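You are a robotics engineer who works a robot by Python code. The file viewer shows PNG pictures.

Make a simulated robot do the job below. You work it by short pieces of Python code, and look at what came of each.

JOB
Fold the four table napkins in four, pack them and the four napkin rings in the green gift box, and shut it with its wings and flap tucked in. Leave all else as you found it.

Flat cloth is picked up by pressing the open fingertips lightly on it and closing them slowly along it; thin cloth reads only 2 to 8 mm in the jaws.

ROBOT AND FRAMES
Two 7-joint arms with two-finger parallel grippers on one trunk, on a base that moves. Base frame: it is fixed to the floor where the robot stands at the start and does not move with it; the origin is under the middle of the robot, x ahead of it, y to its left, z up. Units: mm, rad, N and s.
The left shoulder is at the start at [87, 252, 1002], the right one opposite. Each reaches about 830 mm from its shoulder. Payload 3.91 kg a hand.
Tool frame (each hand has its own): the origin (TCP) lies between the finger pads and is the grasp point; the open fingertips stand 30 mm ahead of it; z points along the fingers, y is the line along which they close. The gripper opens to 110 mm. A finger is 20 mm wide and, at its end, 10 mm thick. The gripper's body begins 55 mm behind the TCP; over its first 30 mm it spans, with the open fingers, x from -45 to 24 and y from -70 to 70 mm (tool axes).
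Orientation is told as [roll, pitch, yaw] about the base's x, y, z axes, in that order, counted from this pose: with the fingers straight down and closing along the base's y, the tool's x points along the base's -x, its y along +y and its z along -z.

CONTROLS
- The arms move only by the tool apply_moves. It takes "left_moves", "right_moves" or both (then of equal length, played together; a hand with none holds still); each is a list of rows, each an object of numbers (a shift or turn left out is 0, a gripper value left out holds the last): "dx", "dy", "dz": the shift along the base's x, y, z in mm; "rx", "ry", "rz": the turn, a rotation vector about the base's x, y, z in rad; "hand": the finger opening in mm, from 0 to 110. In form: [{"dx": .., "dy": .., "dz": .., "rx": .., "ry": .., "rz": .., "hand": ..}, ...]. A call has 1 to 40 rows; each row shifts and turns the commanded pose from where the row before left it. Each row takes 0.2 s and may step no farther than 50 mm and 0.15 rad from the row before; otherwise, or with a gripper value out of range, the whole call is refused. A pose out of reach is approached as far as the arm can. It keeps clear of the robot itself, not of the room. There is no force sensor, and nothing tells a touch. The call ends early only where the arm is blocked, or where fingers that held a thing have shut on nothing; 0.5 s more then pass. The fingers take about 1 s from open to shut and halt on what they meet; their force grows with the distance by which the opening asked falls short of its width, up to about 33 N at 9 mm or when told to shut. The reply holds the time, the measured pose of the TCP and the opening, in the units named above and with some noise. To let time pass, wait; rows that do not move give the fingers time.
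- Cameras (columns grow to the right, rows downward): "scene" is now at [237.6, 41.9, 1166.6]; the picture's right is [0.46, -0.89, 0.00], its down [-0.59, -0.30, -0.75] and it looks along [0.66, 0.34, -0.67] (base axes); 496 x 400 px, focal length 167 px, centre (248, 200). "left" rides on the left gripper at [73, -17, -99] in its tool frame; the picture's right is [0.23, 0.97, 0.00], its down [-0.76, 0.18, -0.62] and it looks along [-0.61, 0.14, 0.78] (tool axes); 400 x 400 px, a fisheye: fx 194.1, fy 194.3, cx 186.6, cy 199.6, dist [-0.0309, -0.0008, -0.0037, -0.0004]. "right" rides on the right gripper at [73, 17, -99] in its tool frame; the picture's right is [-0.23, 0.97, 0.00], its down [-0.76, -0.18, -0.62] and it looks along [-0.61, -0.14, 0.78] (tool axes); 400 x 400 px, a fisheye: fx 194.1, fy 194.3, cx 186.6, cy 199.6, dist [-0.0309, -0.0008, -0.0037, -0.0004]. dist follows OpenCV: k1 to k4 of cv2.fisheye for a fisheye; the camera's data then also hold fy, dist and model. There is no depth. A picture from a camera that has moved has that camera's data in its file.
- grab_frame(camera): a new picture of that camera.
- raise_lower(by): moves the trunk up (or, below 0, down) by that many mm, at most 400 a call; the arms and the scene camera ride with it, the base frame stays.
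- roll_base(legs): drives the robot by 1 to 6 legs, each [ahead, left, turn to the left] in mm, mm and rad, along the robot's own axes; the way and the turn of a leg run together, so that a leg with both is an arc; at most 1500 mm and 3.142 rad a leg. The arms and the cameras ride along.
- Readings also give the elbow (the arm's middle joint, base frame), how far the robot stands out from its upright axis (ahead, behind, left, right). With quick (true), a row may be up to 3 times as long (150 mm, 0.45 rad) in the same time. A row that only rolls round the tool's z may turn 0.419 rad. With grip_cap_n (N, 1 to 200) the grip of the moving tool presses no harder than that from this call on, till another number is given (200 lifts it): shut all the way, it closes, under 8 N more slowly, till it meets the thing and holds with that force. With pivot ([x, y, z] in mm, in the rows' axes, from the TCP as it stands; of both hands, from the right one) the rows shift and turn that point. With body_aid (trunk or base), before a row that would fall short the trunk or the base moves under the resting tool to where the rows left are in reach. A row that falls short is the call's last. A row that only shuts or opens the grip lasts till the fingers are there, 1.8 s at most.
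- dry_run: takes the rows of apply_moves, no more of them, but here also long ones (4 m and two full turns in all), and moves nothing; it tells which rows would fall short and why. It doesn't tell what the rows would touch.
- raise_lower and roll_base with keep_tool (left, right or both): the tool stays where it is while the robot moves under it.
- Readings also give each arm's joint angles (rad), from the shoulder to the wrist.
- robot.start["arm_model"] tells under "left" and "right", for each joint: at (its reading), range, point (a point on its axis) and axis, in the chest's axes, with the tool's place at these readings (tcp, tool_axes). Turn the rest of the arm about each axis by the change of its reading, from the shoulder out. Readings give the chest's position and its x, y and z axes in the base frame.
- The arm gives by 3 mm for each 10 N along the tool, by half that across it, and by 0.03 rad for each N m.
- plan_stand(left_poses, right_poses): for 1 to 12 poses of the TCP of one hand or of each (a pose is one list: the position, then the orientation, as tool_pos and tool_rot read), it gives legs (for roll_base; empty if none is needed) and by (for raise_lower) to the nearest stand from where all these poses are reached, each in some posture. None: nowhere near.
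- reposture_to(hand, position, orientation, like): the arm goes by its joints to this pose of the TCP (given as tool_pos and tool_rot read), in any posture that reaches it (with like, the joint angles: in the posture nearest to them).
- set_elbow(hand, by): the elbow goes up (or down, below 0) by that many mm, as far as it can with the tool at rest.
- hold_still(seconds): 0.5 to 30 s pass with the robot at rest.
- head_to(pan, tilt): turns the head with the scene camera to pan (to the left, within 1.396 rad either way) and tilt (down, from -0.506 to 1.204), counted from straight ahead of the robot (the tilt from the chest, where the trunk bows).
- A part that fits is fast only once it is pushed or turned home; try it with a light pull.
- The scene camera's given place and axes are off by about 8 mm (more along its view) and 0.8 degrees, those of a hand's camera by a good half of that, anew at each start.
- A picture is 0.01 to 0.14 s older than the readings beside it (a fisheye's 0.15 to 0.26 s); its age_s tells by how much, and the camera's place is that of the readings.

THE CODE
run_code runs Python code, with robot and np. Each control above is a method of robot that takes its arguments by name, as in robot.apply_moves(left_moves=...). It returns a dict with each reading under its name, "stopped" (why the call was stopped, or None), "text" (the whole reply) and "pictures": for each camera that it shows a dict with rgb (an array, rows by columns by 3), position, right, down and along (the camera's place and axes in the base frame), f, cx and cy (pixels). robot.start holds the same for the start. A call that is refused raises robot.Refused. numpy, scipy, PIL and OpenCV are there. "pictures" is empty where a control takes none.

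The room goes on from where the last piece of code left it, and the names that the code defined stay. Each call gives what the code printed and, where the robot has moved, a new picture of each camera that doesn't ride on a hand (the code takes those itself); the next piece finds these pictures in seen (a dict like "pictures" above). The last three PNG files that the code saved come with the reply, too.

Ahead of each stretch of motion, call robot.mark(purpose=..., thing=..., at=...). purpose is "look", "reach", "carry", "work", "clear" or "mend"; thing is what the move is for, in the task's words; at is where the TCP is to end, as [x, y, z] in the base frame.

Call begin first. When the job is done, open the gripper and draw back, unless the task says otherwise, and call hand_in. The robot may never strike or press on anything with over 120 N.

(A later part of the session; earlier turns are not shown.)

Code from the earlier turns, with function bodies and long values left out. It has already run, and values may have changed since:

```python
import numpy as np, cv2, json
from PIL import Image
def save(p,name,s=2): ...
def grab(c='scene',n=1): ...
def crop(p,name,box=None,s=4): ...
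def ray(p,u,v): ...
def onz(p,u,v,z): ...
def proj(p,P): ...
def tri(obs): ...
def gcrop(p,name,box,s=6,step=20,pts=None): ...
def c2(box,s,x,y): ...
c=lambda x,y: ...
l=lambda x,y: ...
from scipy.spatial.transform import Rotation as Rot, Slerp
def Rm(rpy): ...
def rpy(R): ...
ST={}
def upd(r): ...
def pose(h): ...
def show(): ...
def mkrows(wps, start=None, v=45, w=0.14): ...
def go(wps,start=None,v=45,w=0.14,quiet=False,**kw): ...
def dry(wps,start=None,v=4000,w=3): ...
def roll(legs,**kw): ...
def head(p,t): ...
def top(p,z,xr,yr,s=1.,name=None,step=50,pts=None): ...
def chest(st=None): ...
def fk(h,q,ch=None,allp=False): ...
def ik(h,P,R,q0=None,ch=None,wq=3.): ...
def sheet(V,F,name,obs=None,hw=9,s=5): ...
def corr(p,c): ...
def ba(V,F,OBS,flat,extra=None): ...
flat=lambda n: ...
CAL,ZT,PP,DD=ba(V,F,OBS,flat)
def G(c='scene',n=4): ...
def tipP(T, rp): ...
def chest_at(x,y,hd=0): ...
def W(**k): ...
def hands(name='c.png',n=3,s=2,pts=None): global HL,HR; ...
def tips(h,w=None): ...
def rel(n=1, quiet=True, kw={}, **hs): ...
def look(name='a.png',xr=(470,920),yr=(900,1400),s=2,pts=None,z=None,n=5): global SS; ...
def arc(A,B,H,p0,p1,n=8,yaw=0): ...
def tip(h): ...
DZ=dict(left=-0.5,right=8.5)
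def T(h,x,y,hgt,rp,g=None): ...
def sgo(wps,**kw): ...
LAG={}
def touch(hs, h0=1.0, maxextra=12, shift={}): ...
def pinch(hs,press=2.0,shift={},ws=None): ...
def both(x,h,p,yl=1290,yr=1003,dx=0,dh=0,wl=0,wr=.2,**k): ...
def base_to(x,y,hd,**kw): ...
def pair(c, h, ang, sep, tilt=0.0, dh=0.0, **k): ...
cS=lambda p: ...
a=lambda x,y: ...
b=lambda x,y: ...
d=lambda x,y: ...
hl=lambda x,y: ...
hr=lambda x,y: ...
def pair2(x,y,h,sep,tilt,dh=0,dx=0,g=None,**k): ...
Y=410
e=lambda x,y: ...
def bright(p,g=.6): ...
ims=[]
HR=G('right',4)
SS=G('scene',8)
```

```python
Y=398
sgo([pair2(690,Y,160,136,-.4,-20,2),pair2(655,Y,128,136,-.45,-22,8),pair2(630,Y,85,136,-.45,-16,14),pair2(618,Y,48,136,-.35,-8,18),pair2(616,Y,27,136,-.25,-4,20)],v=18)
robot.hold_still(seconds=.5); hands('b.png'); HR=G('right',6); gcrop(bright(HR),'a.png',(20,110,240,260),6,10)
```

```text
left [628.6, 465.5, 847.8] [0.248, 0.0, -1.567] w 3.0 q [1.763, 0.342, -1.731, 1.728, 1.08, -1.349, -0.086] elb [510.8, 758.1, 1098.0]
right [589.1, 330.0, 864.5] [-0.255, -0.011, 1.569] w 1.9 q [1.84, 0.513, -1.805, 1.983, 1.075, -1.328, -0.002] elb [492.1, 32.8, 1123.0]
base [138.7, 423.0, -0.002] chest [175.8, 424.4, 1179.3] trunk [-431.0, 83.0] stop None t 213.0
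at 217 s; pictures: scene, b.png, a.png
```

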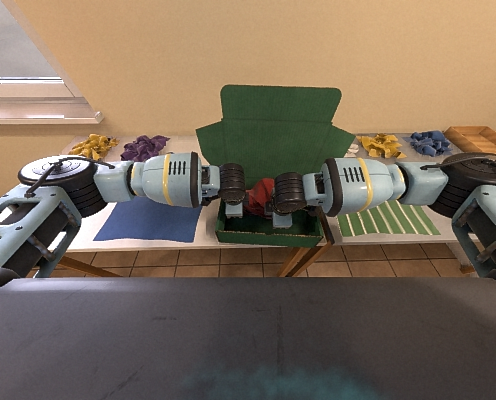

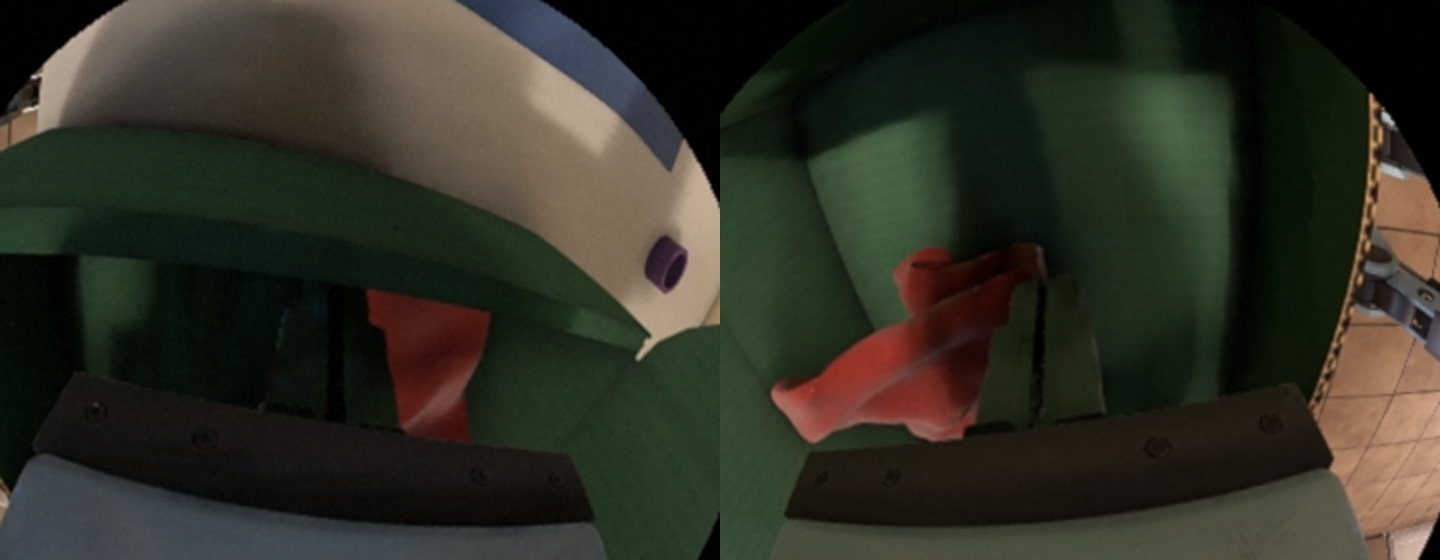

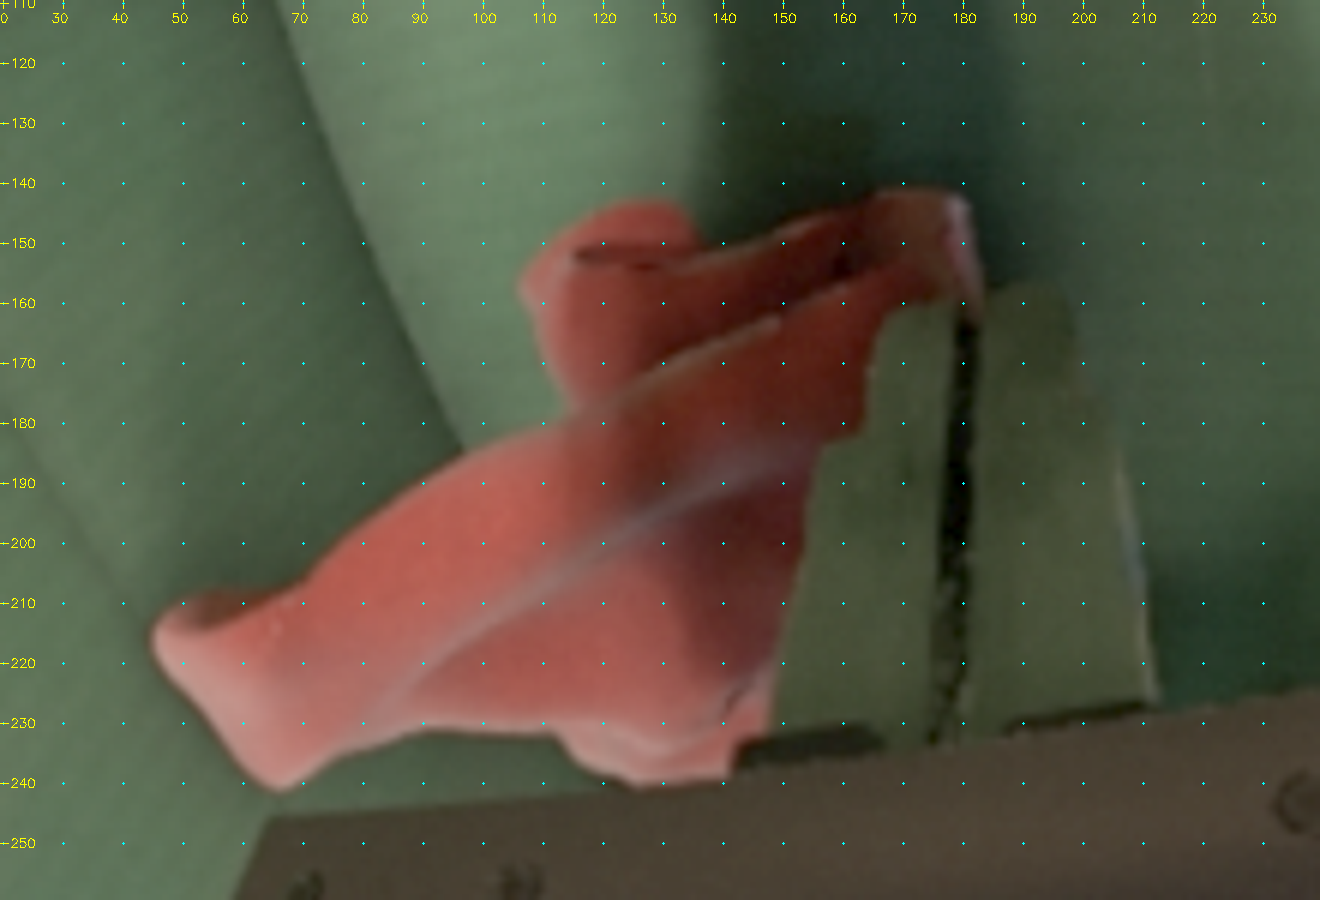

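```python
Rl=Rot.from_rotvec([0,-.1,0]).as_matrix()@Rm([0,0,-np.pi/2])
sgo([W(left=(tipP([636,462,ZT+12],Rl),Rl))],v=12,quiet=True)
touch(['left'],5.0); rel(left=(0,0,-(5.5-LAG['left']))); print(tip('left'))
ims=[]
for k in range(3):
    rel(2,right=(-9,5,0)); robot.hold_still(seconds=.5); HR=G('right',3); print(tip('right').round(1),ST['right_tool_rot'],ST['right_grip_width'])
    ims.append(cv2.resize(bright(HR)['rgb'][110:260,20:240],None,fx=3,fy=3,interpolation=2))
Image.fromarray(np.vstack([np.hstack(ims[:2]),np.hstack([ims[2],ims[2]*0])])).save('a.png')
```

```text
lag {'left': np.float64(6.5)} tip h {'left': np.float64(9.0)} extra 0
[636.23310574 461.52445136 804.27599792]
[588.9 334.9 836.2] [-0.255, -0.004, 1.569] 1.9
[581.5 340.1 837.6] [-0.262, -0.004, 1.569] 1.9
[572.5 345.  836.9] [-0.262, -0.003, 1.567] 1.9
at 228 s; pictures: scene, a.png
```

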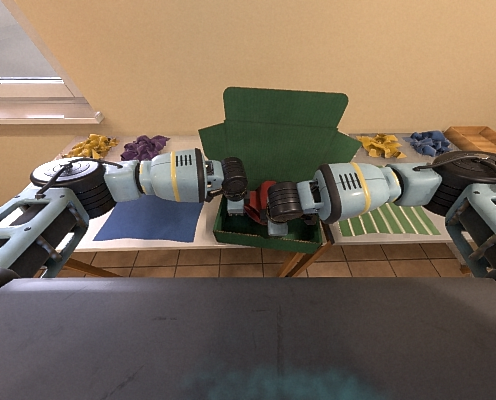

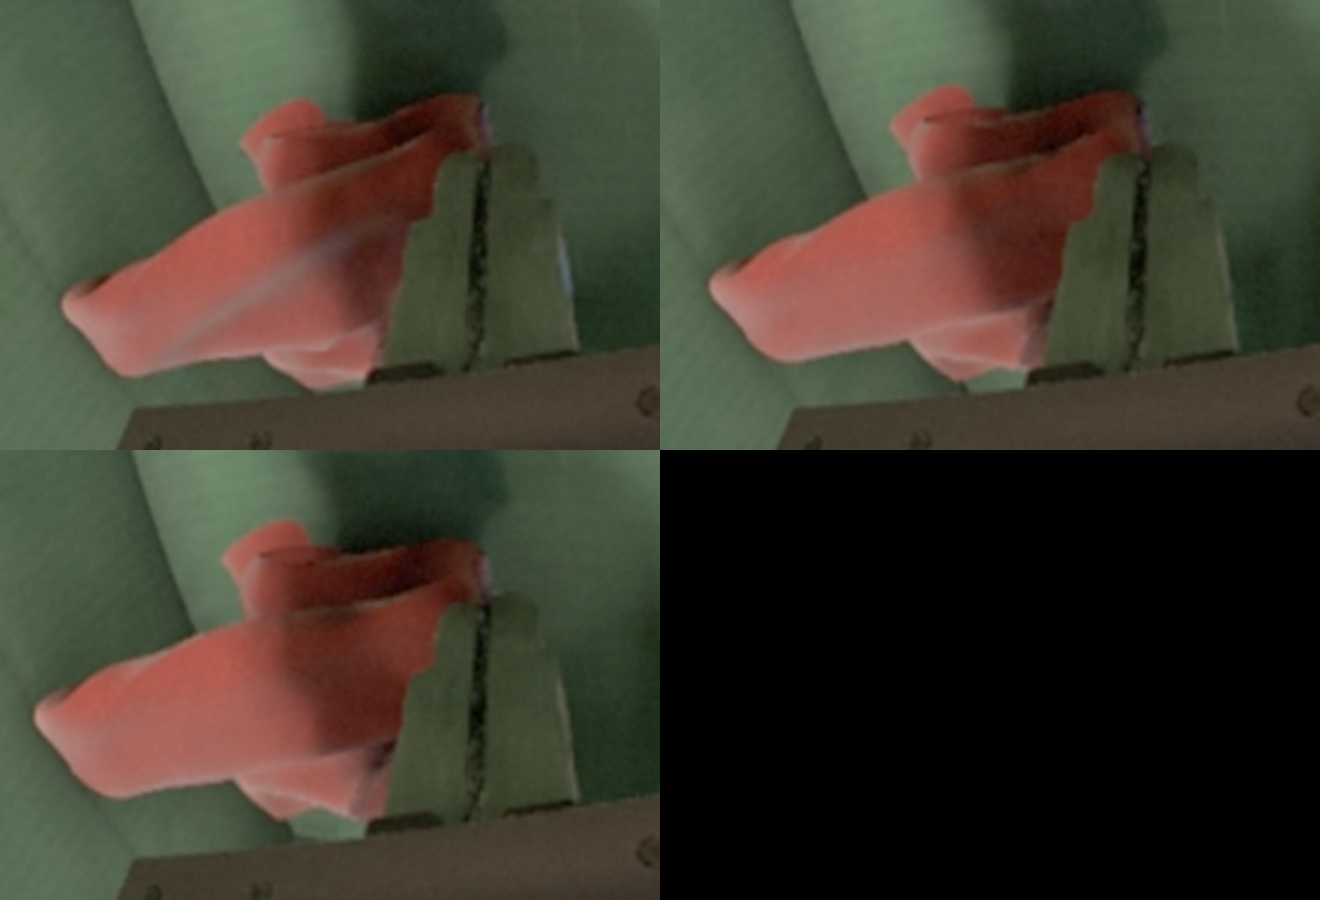

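```python
SS=G('scene',8); top(bright(SS,.8),ZT+91,(440,820),(120,570),3,'b.png',step=20)
HR=G('right',10); gcrop(bright(HR),'a.png',(10,160,110,250),12,10); show()
```

```text
left [631.8, 460.9, 834.3] [0.101, -0.01, -1.574] w 3.0 q [1.745, 0.307, -1.714, 1.588, 1.244, -1.333, -0.225] elb [513.2, 746.9, 1092.0]
right [564.7, 344.9, 865.9] [-0.262, -0.003, 1.567] w 1.9 q [1.845, 0.471, -1.82, 2.042, 1.054, -1.367, 0.096] elb [497.9, 45.1, 1123.1]
base [138.7, 423.0, -0.002] chest [175.0, 424.3, 1179.1] trunk [-431.0, 83.0] stop None t 227.3
at 228 s; pictures: b.png, a.png
```

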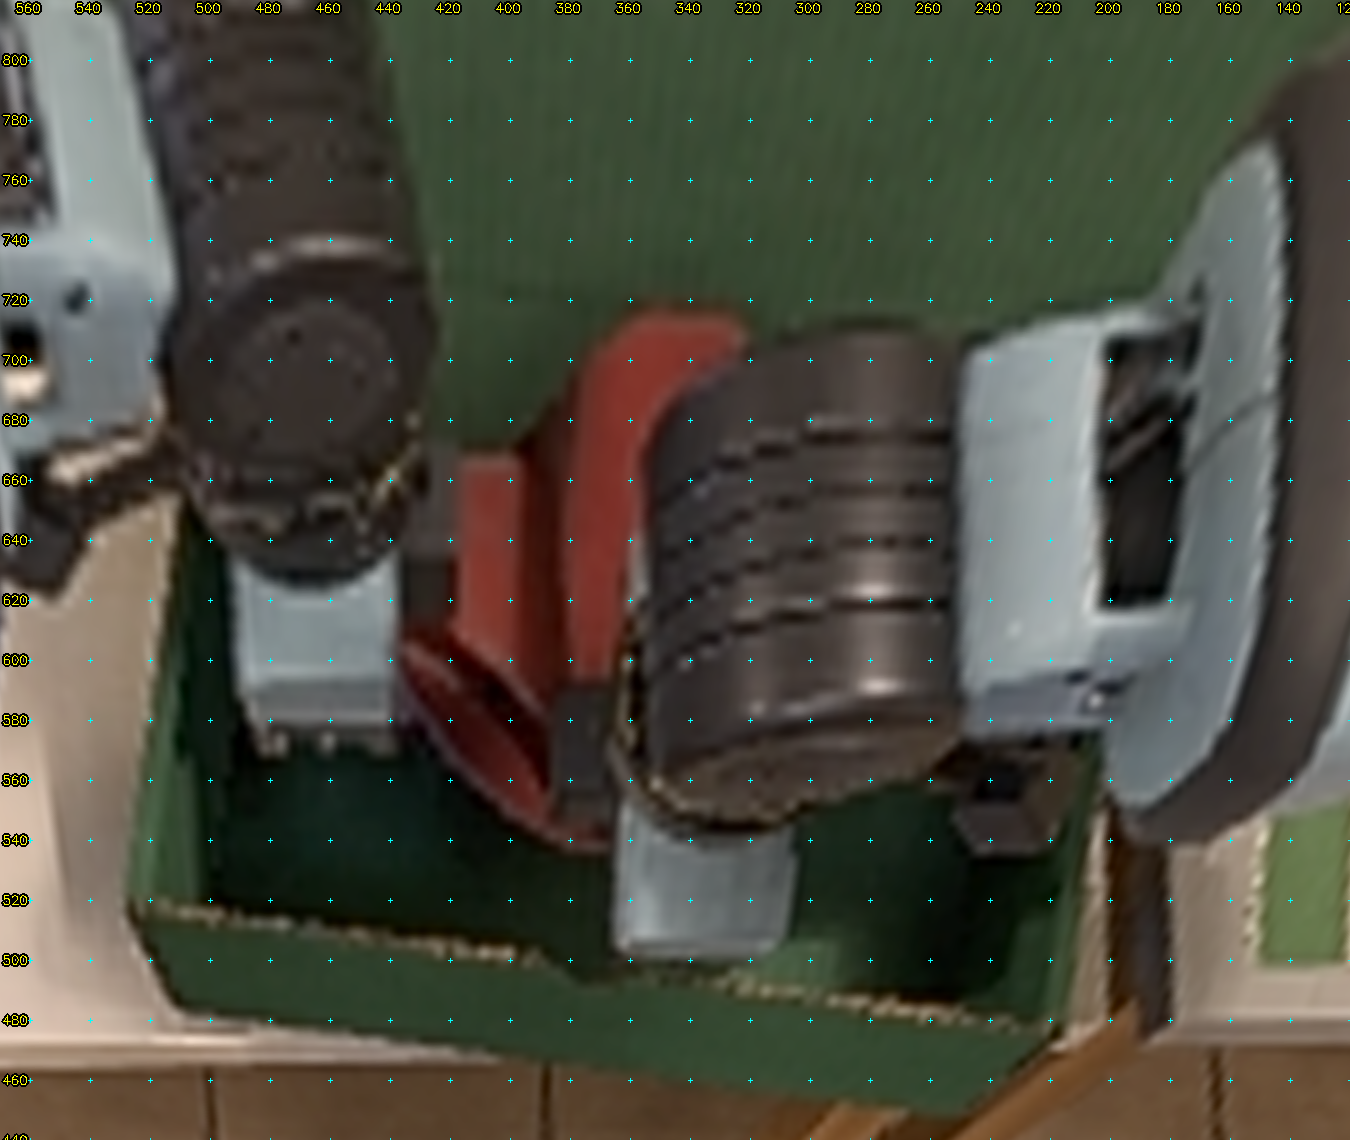

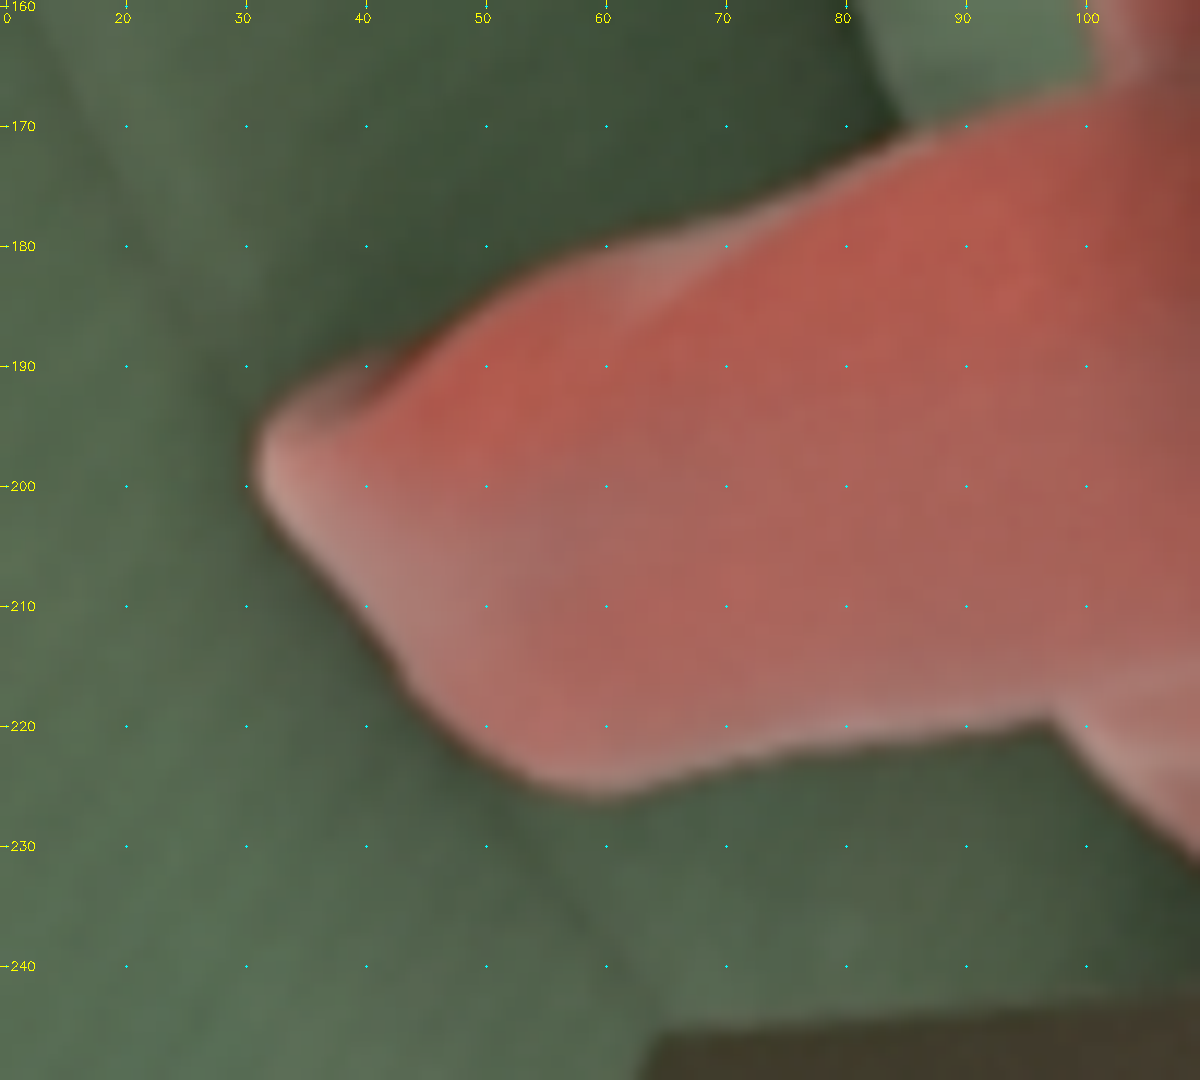

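```python
robot.mark(purpose='mend',thing='green gift box',at=[450,370,840])
rel(2,left=(0,0,14),right=(10,0,0))
rel(3,left=(0,0,0,0,0,0,30),right=(0,0,0,0,0,0,30))
rel(4,left=(-10,0,115),right=(-10,0,95))
sgo([W(left=T('left',500,560,150,[0,-.3,-.6]),right=T('right',470,200,150,[0,-.3,.6]))],v=40)
SS=G('scene',8); gcrop(bright(SS,.75),'a.png',(200,150,340,260),9,0)
top(bright(SS,.8),ZT+91,(440,820),(120,570),3,'b.png',step=20)
```

```text
NOT MOVED: right hand would fall short: row 1 (row 1: joint 4 at its end (1 is at the shoulder); short by 47.0 mm and 0.262 rad; the last pose is in reach with the trunk moved by 50.0 mm; with body_aid the robot looks for a place from which the rows are in reach)
at 231 s; pictures: scene, a.png, b.png
```

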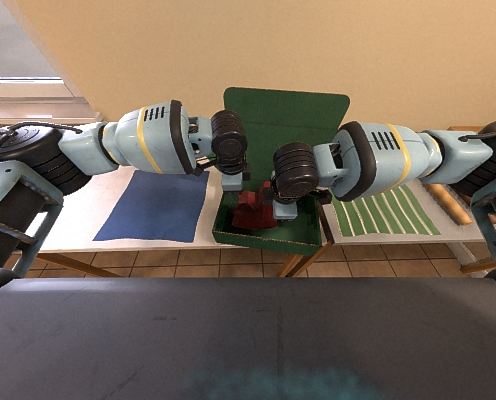

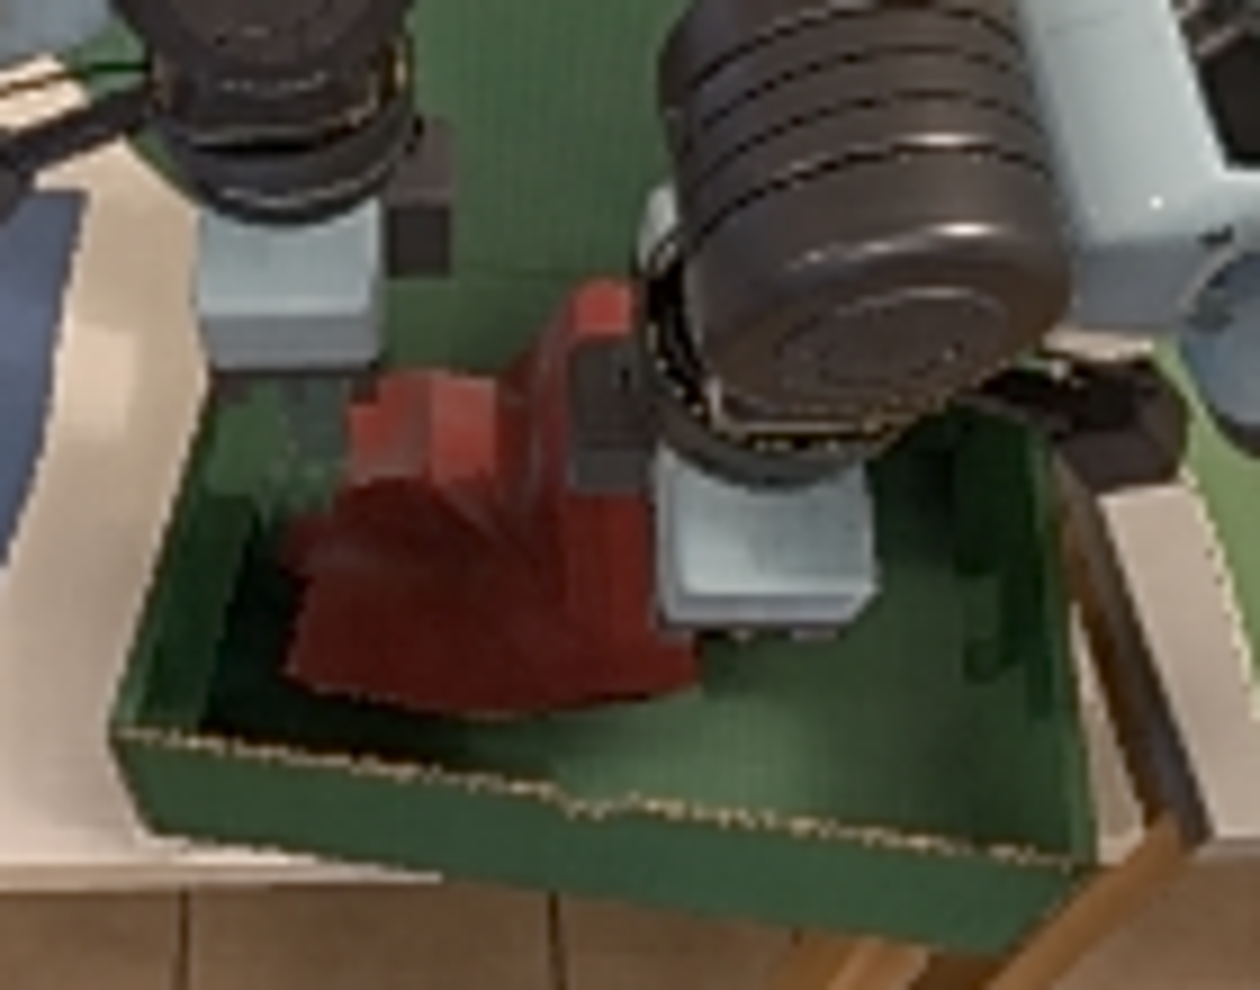

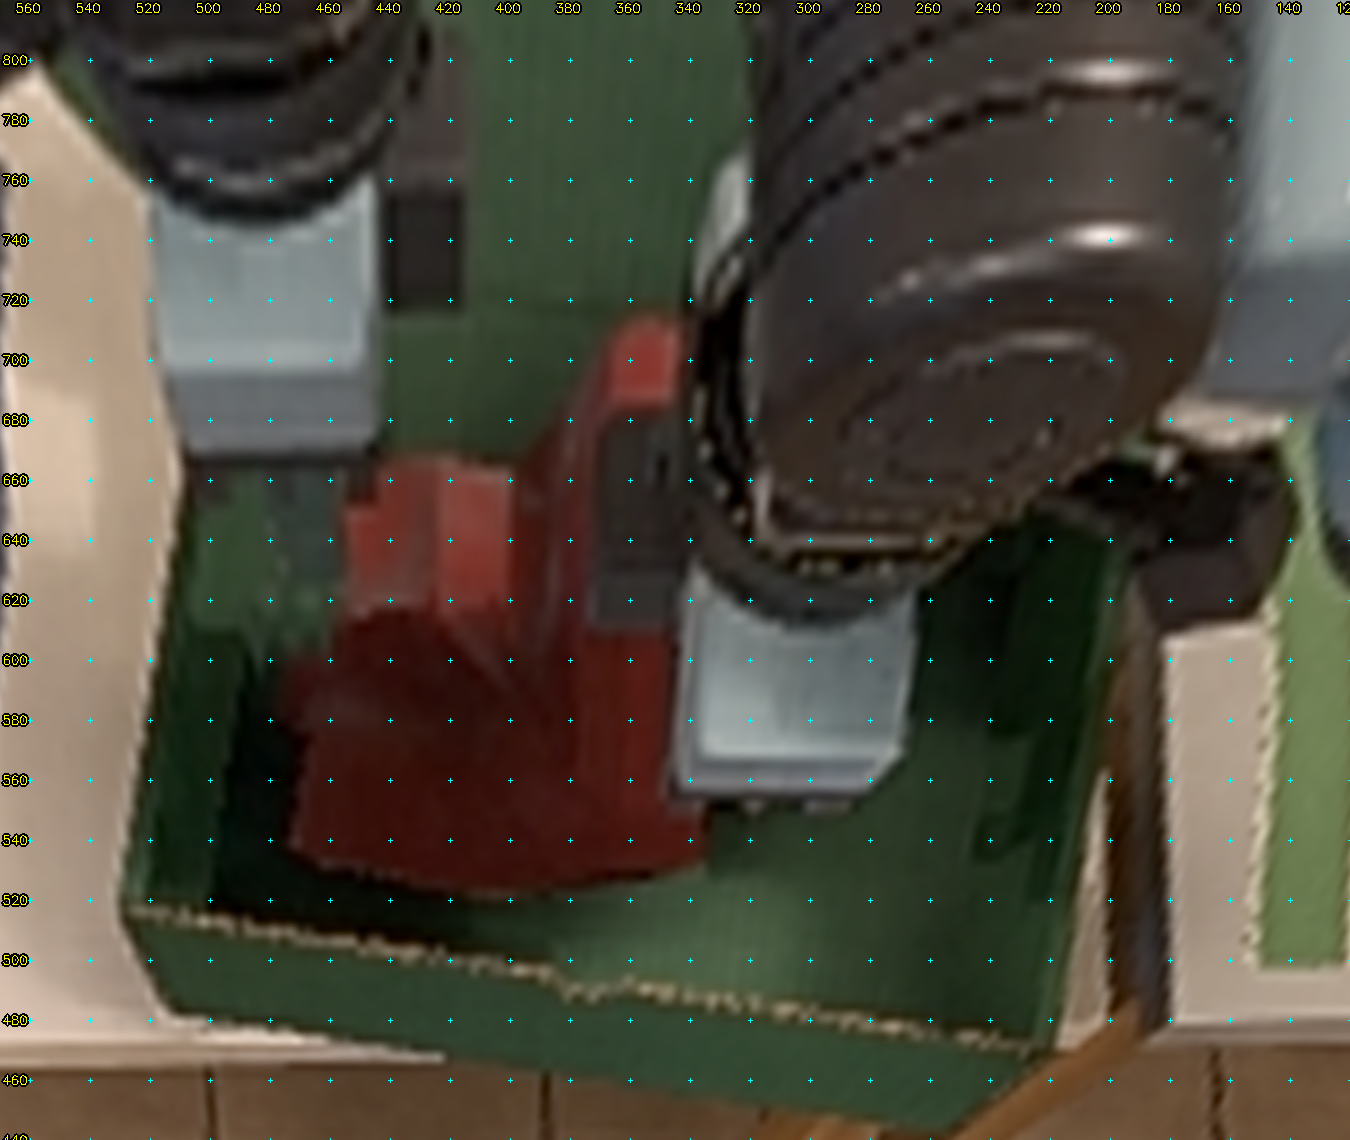

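```python
def RT(h,tilt,yaw=None):
    s=1 if h=='left' else -1
    return Rot.from_rotvec([0,tilt,0]).as_matrix()@Rm([0,0,-s*np.pi/2 if yaw is None else yaw])
def TR(h,x,y,hgt,R,g=None): return (tipP([x,y,ZT+DZ[h]+hgt],R),R,g)
robot.mark(purpose='mend',thing='green gift box',at=[757,270,890])
sgo([W(left=TR('left',695,455,120,RT('left',-.75),0),right=TR('right',660,272,115,RT('right',-.75),0)),
     W(left=TR('left',712,455,72,RT('left',-.8)),right=TR('right',684,272,65,RT('right',-.8)),v=25),
     W(left=TR('left',778,457,72,RT('left',-.8)),right=TR('right',778,276,65,RT('right',-.8)),v=12)],v=35)
robot.hold_still(seconds=.5); hands('a.png')
SS=G('scene',6); top(bright(SS,.8),ZT+91,(480,860),(120,570),3,'b.png',step=20)
```

```text
left [756.1, 456.7, 888.0] [0.796, 0.005, -1.573] w 0.0 q [1.841, 0.258, -1.847, 1.541, 0.597, -1.185, 0.058] elb [521.2, 732.1, 1119.0]
right [757.1, 276.1, 889.7] [-0.798, 0.0, 1.569] w 0.0 q [1.869, 0.553, -1.878, 1.71, 0.559, -1.066, 0.0] elb [486.9, 20.1, 1130.1]
base [138.7, 423.0, -0.002] chest [175.8, 424.3, 1179.2] trunk [-431.0, 83.0] stop None t 234.8
at 235 s; pictures: scene, a.png, b.png
```

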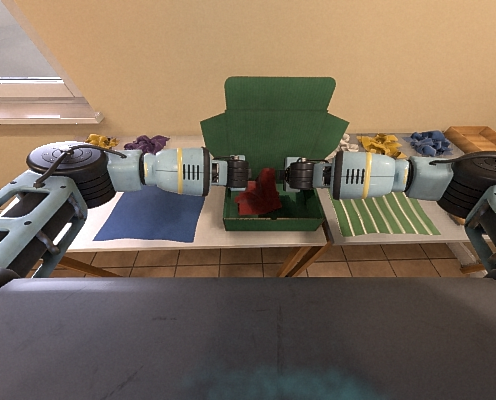

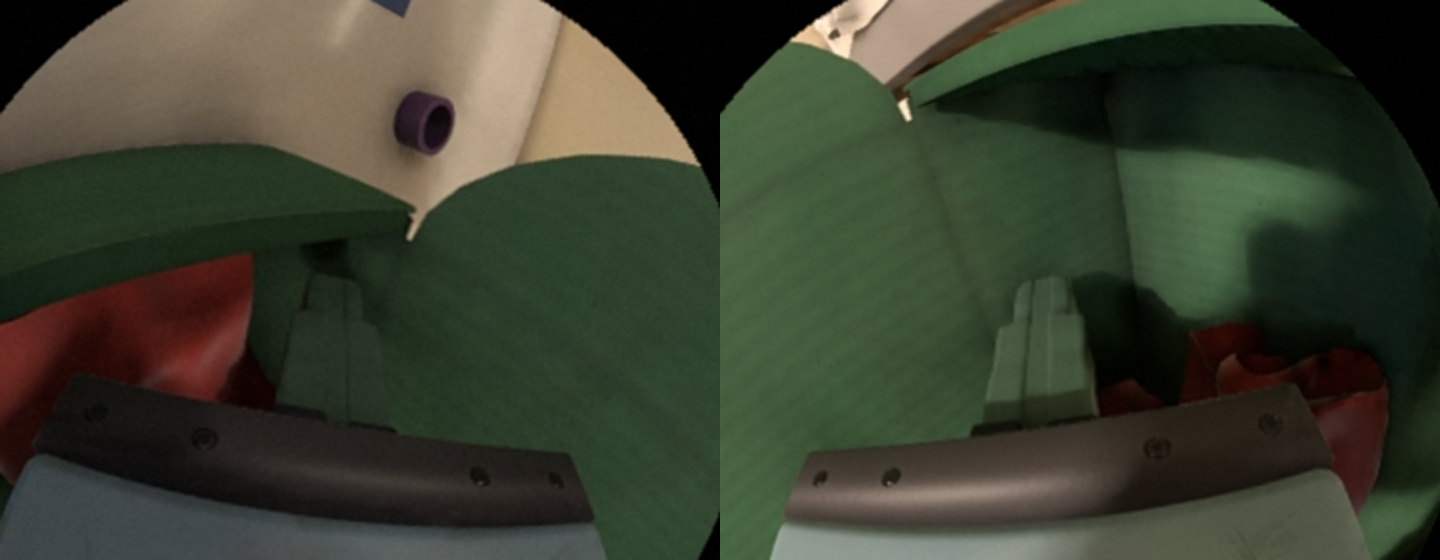

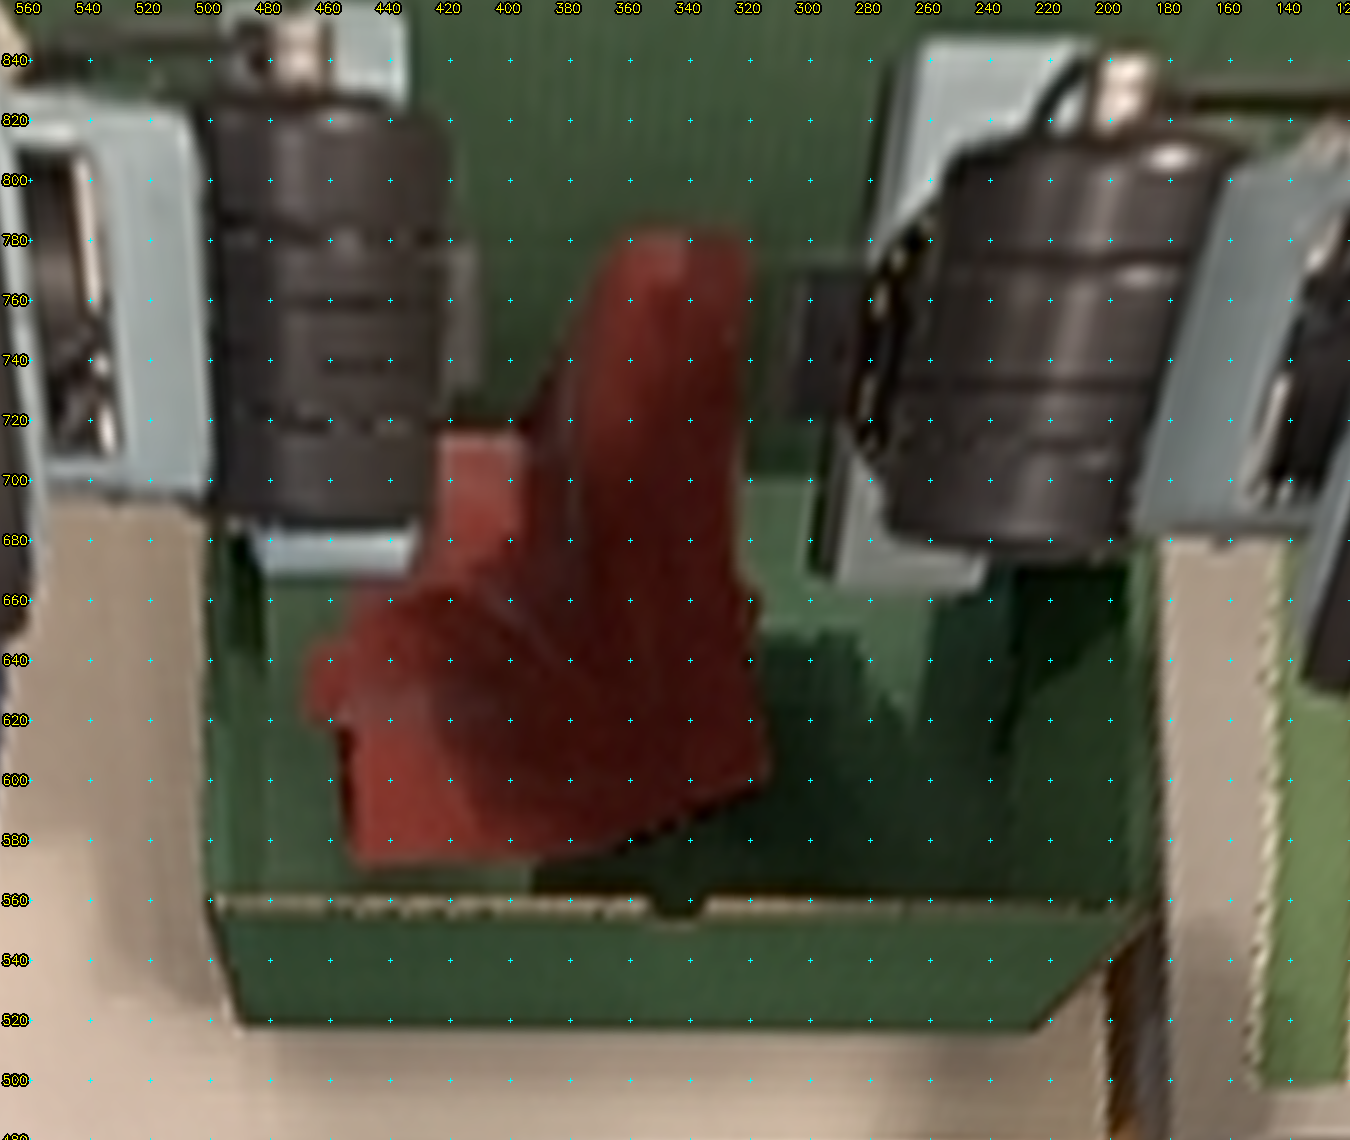

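```python
robot.mark(purpose='mend',thing='red napkin, caught in the lid hinge',at=[820,430,1000])
sgo([W(left=TR('left',755,450,130,RT('left',-.85)),right=TR('right',720,262,50,RT('right',-.5))),
     W(left=TR('left',762,430,200,RT('left',-.9)),right=TR('right',690,258,14,RT('right',-.2)))],v=30,quiet=True)
touch(['right'],4.0); rel(right=(0,0,-(4-LAG['right'])))
ims=[]
for x,h in((805,196),(840,185)):
    sgo([W(left=TR('left',x,430,h,RT('left',-.9)))],v=15,quiet=True); robot.hold_still(seconds=.5)
    SS=G('scene',4); HR=G('right',3); print(tip('left').round(1),ST['left_tool_rot'])
    ims.append(np.hstack([cv2.resize(bright(SS,.8)['rgb'][65:240,190:360],None,fx=3.2,fy=3.2,interpolation=2),cv2.resize(bright(HR)['rgb'][0:280,0:400],None,fx=2,fy=2,interpolation=2)]))
Image.fromarray(np.vstack(ims)).save('a.png')
```

```text
lag {'right': np.float64(2.5)} tip h {'right': np.float64(13.1)} extra 0
[804.8 429.7 991. ] [0.896, 0.003, -1.573]
[839.  429.4 980.6] [0.909, -0.007, -1.569]
at 241 s; pictures: scene, a.png
```

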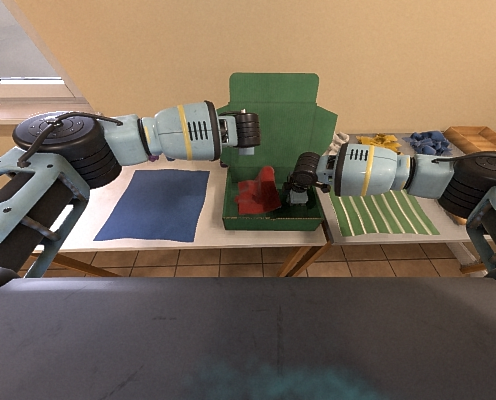

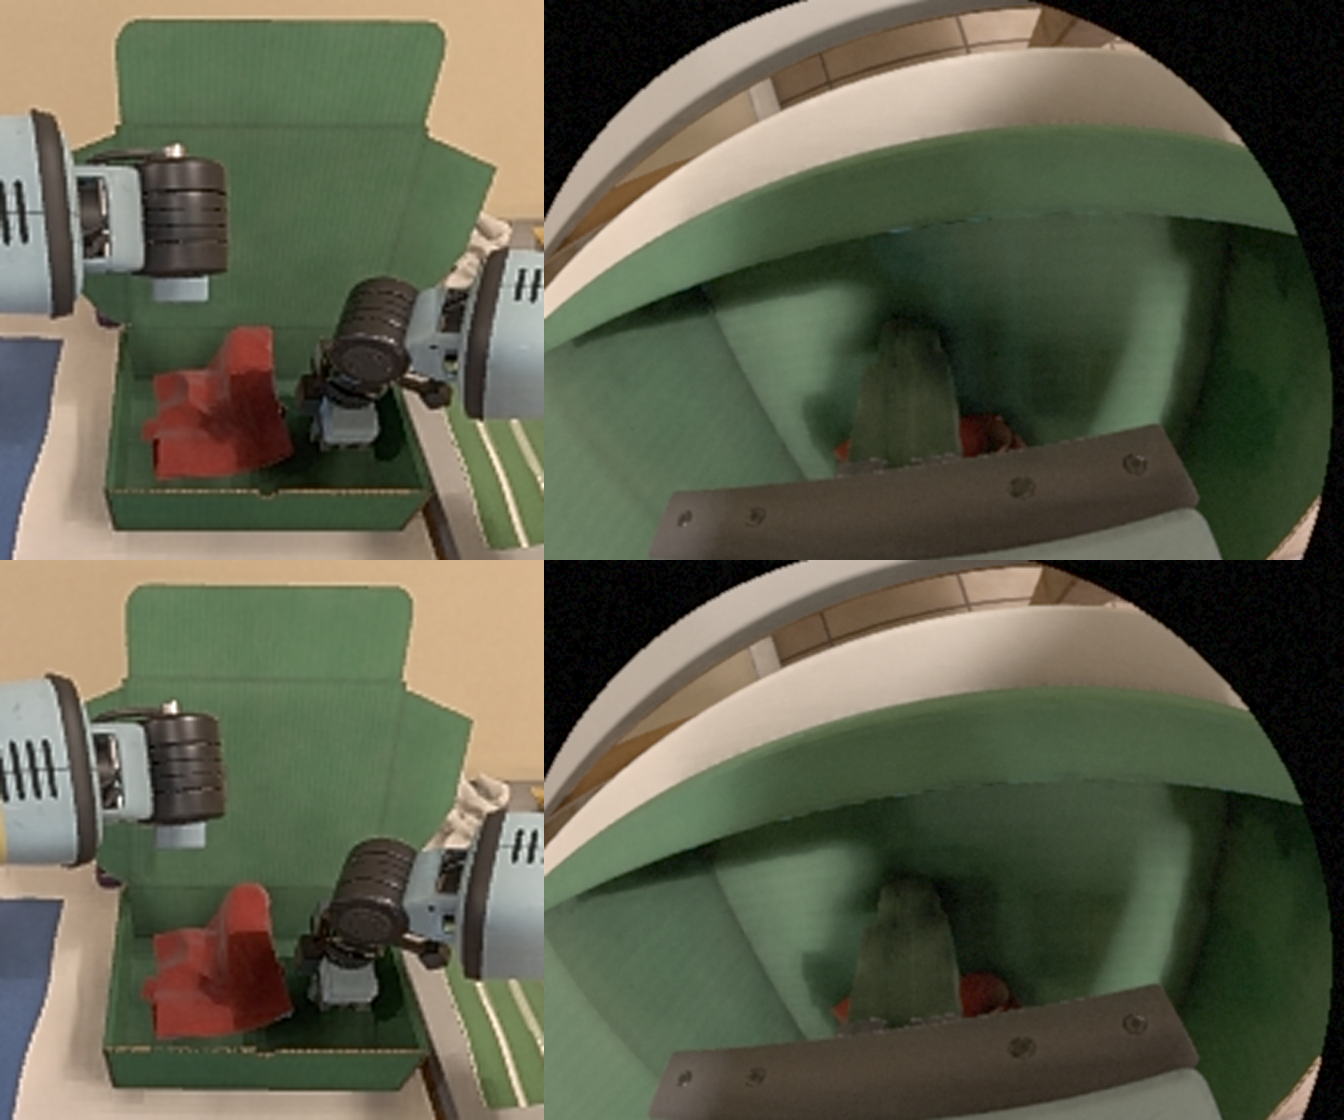

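```python
Sa=G('scene',8)
sgo([W(left=TR('left',862,430,160,RT('left',-.9)))],v=12,quiet=True); robot.hold_still(seconds=.7)
SS=G('scene',8); print(tip('left').round(1),ST['left_tool_rot'])
Image.fromarray(np.hstack([cv2.resize(bright(p,.8)['rgb'][150:220,230:295],None,fx=11,fy=11,interpolation=2) for p in(Sa,SS)])).save('a.png')
```

```text
[863.  430.9 956. ] [0.908, -0.002, -1.569]
at 243 s; pictures: scene, a.png
```

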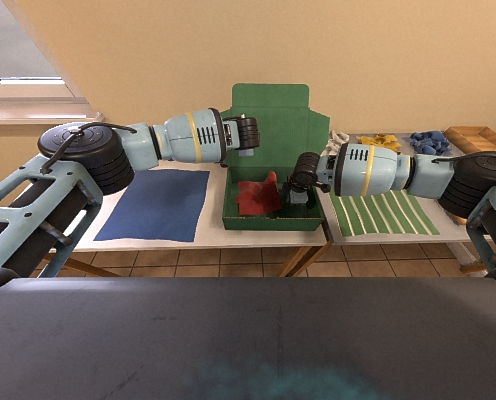

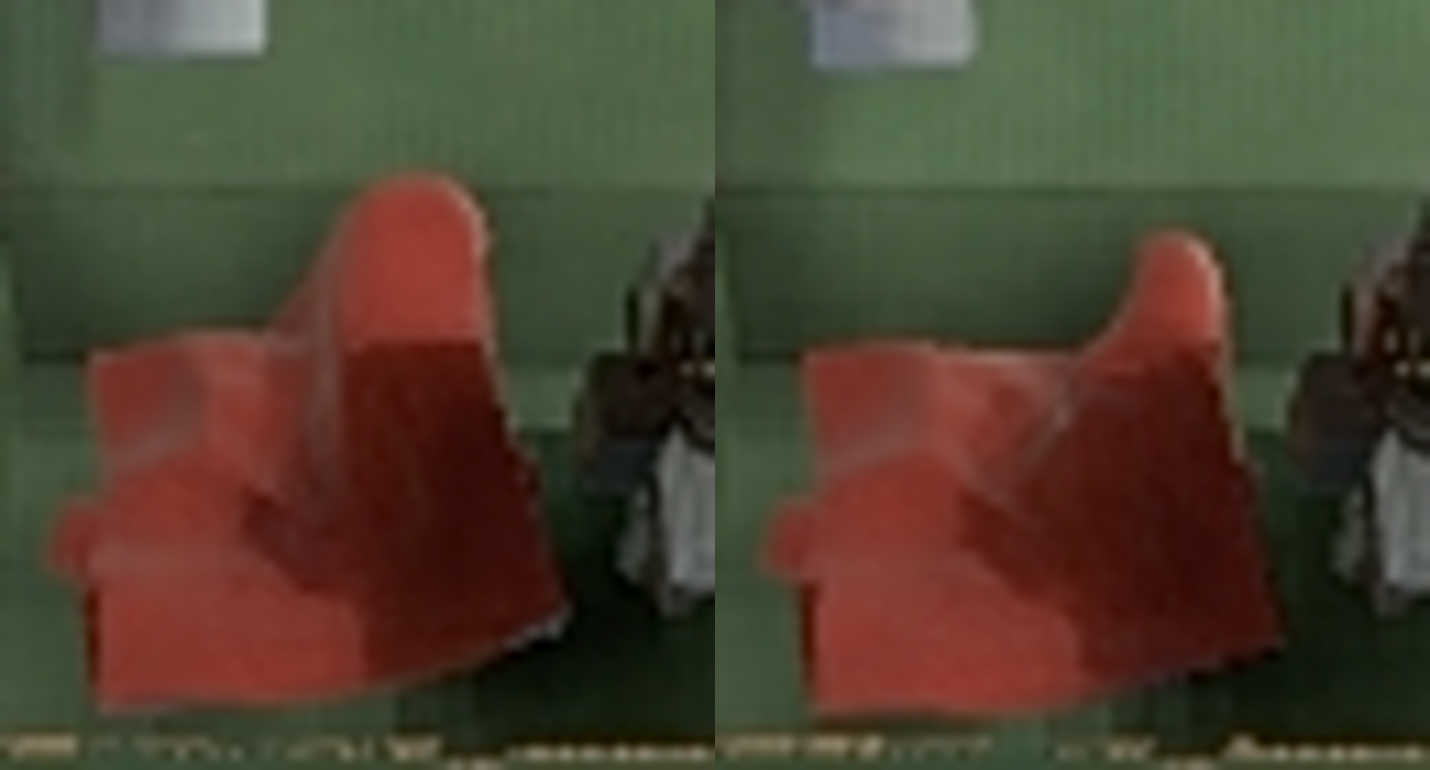

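```python
robot.mark(purpose='clear',thing='green gift box',at=[640,520,1020])
sgo([W(left=TR('left',835,430,187,RT('left',-.9)),v=15),W(left=TR('left',760,430,200,RT('left',-.8)),v=18),
     W(left=TR('left',690,470,170,RT('left',-.2)),right=TR('right',680,270,140,RT('right',-.2)))],v=30)
robot.hold_still(seconds=.5); HL=G('left',6); HR=G('right',6); SS=G('scene',6)
gcrop(bright(HL),'a.png',(60,70,330,240),5,0); gcrop(bright(HR),'b.png',(60,70,330,240),5,0); top(bright(SS,.8),ZT+12,(560,860),(180,520),3.5,'c.png',step=20)
```

```text
left [684.9, 469.5, 992.0] [0.19, 0.0, -1.574] w 0.0 q [1.991, 0.321, -1.569, 1.557, 1.403, -1.517, -0.328] elb [520.9, 751.1, 1176.0]
right [673.5, 268.9, 968.2] [-0.197, 0.002, 1.571] w 0.0 q [2.086, 0.604, -1.766, 1.759, 1.452, -1.346, -0.4] elb [481.0, 6.0, 1197.8]
base [138.7, 423.0, -0.002] chest [175.8, 424.4, 1179.3] trunk [-431.0, 83.0] stop None t 246.8
at 247 s; pictures: scene, a.png, b.png, c.png
```

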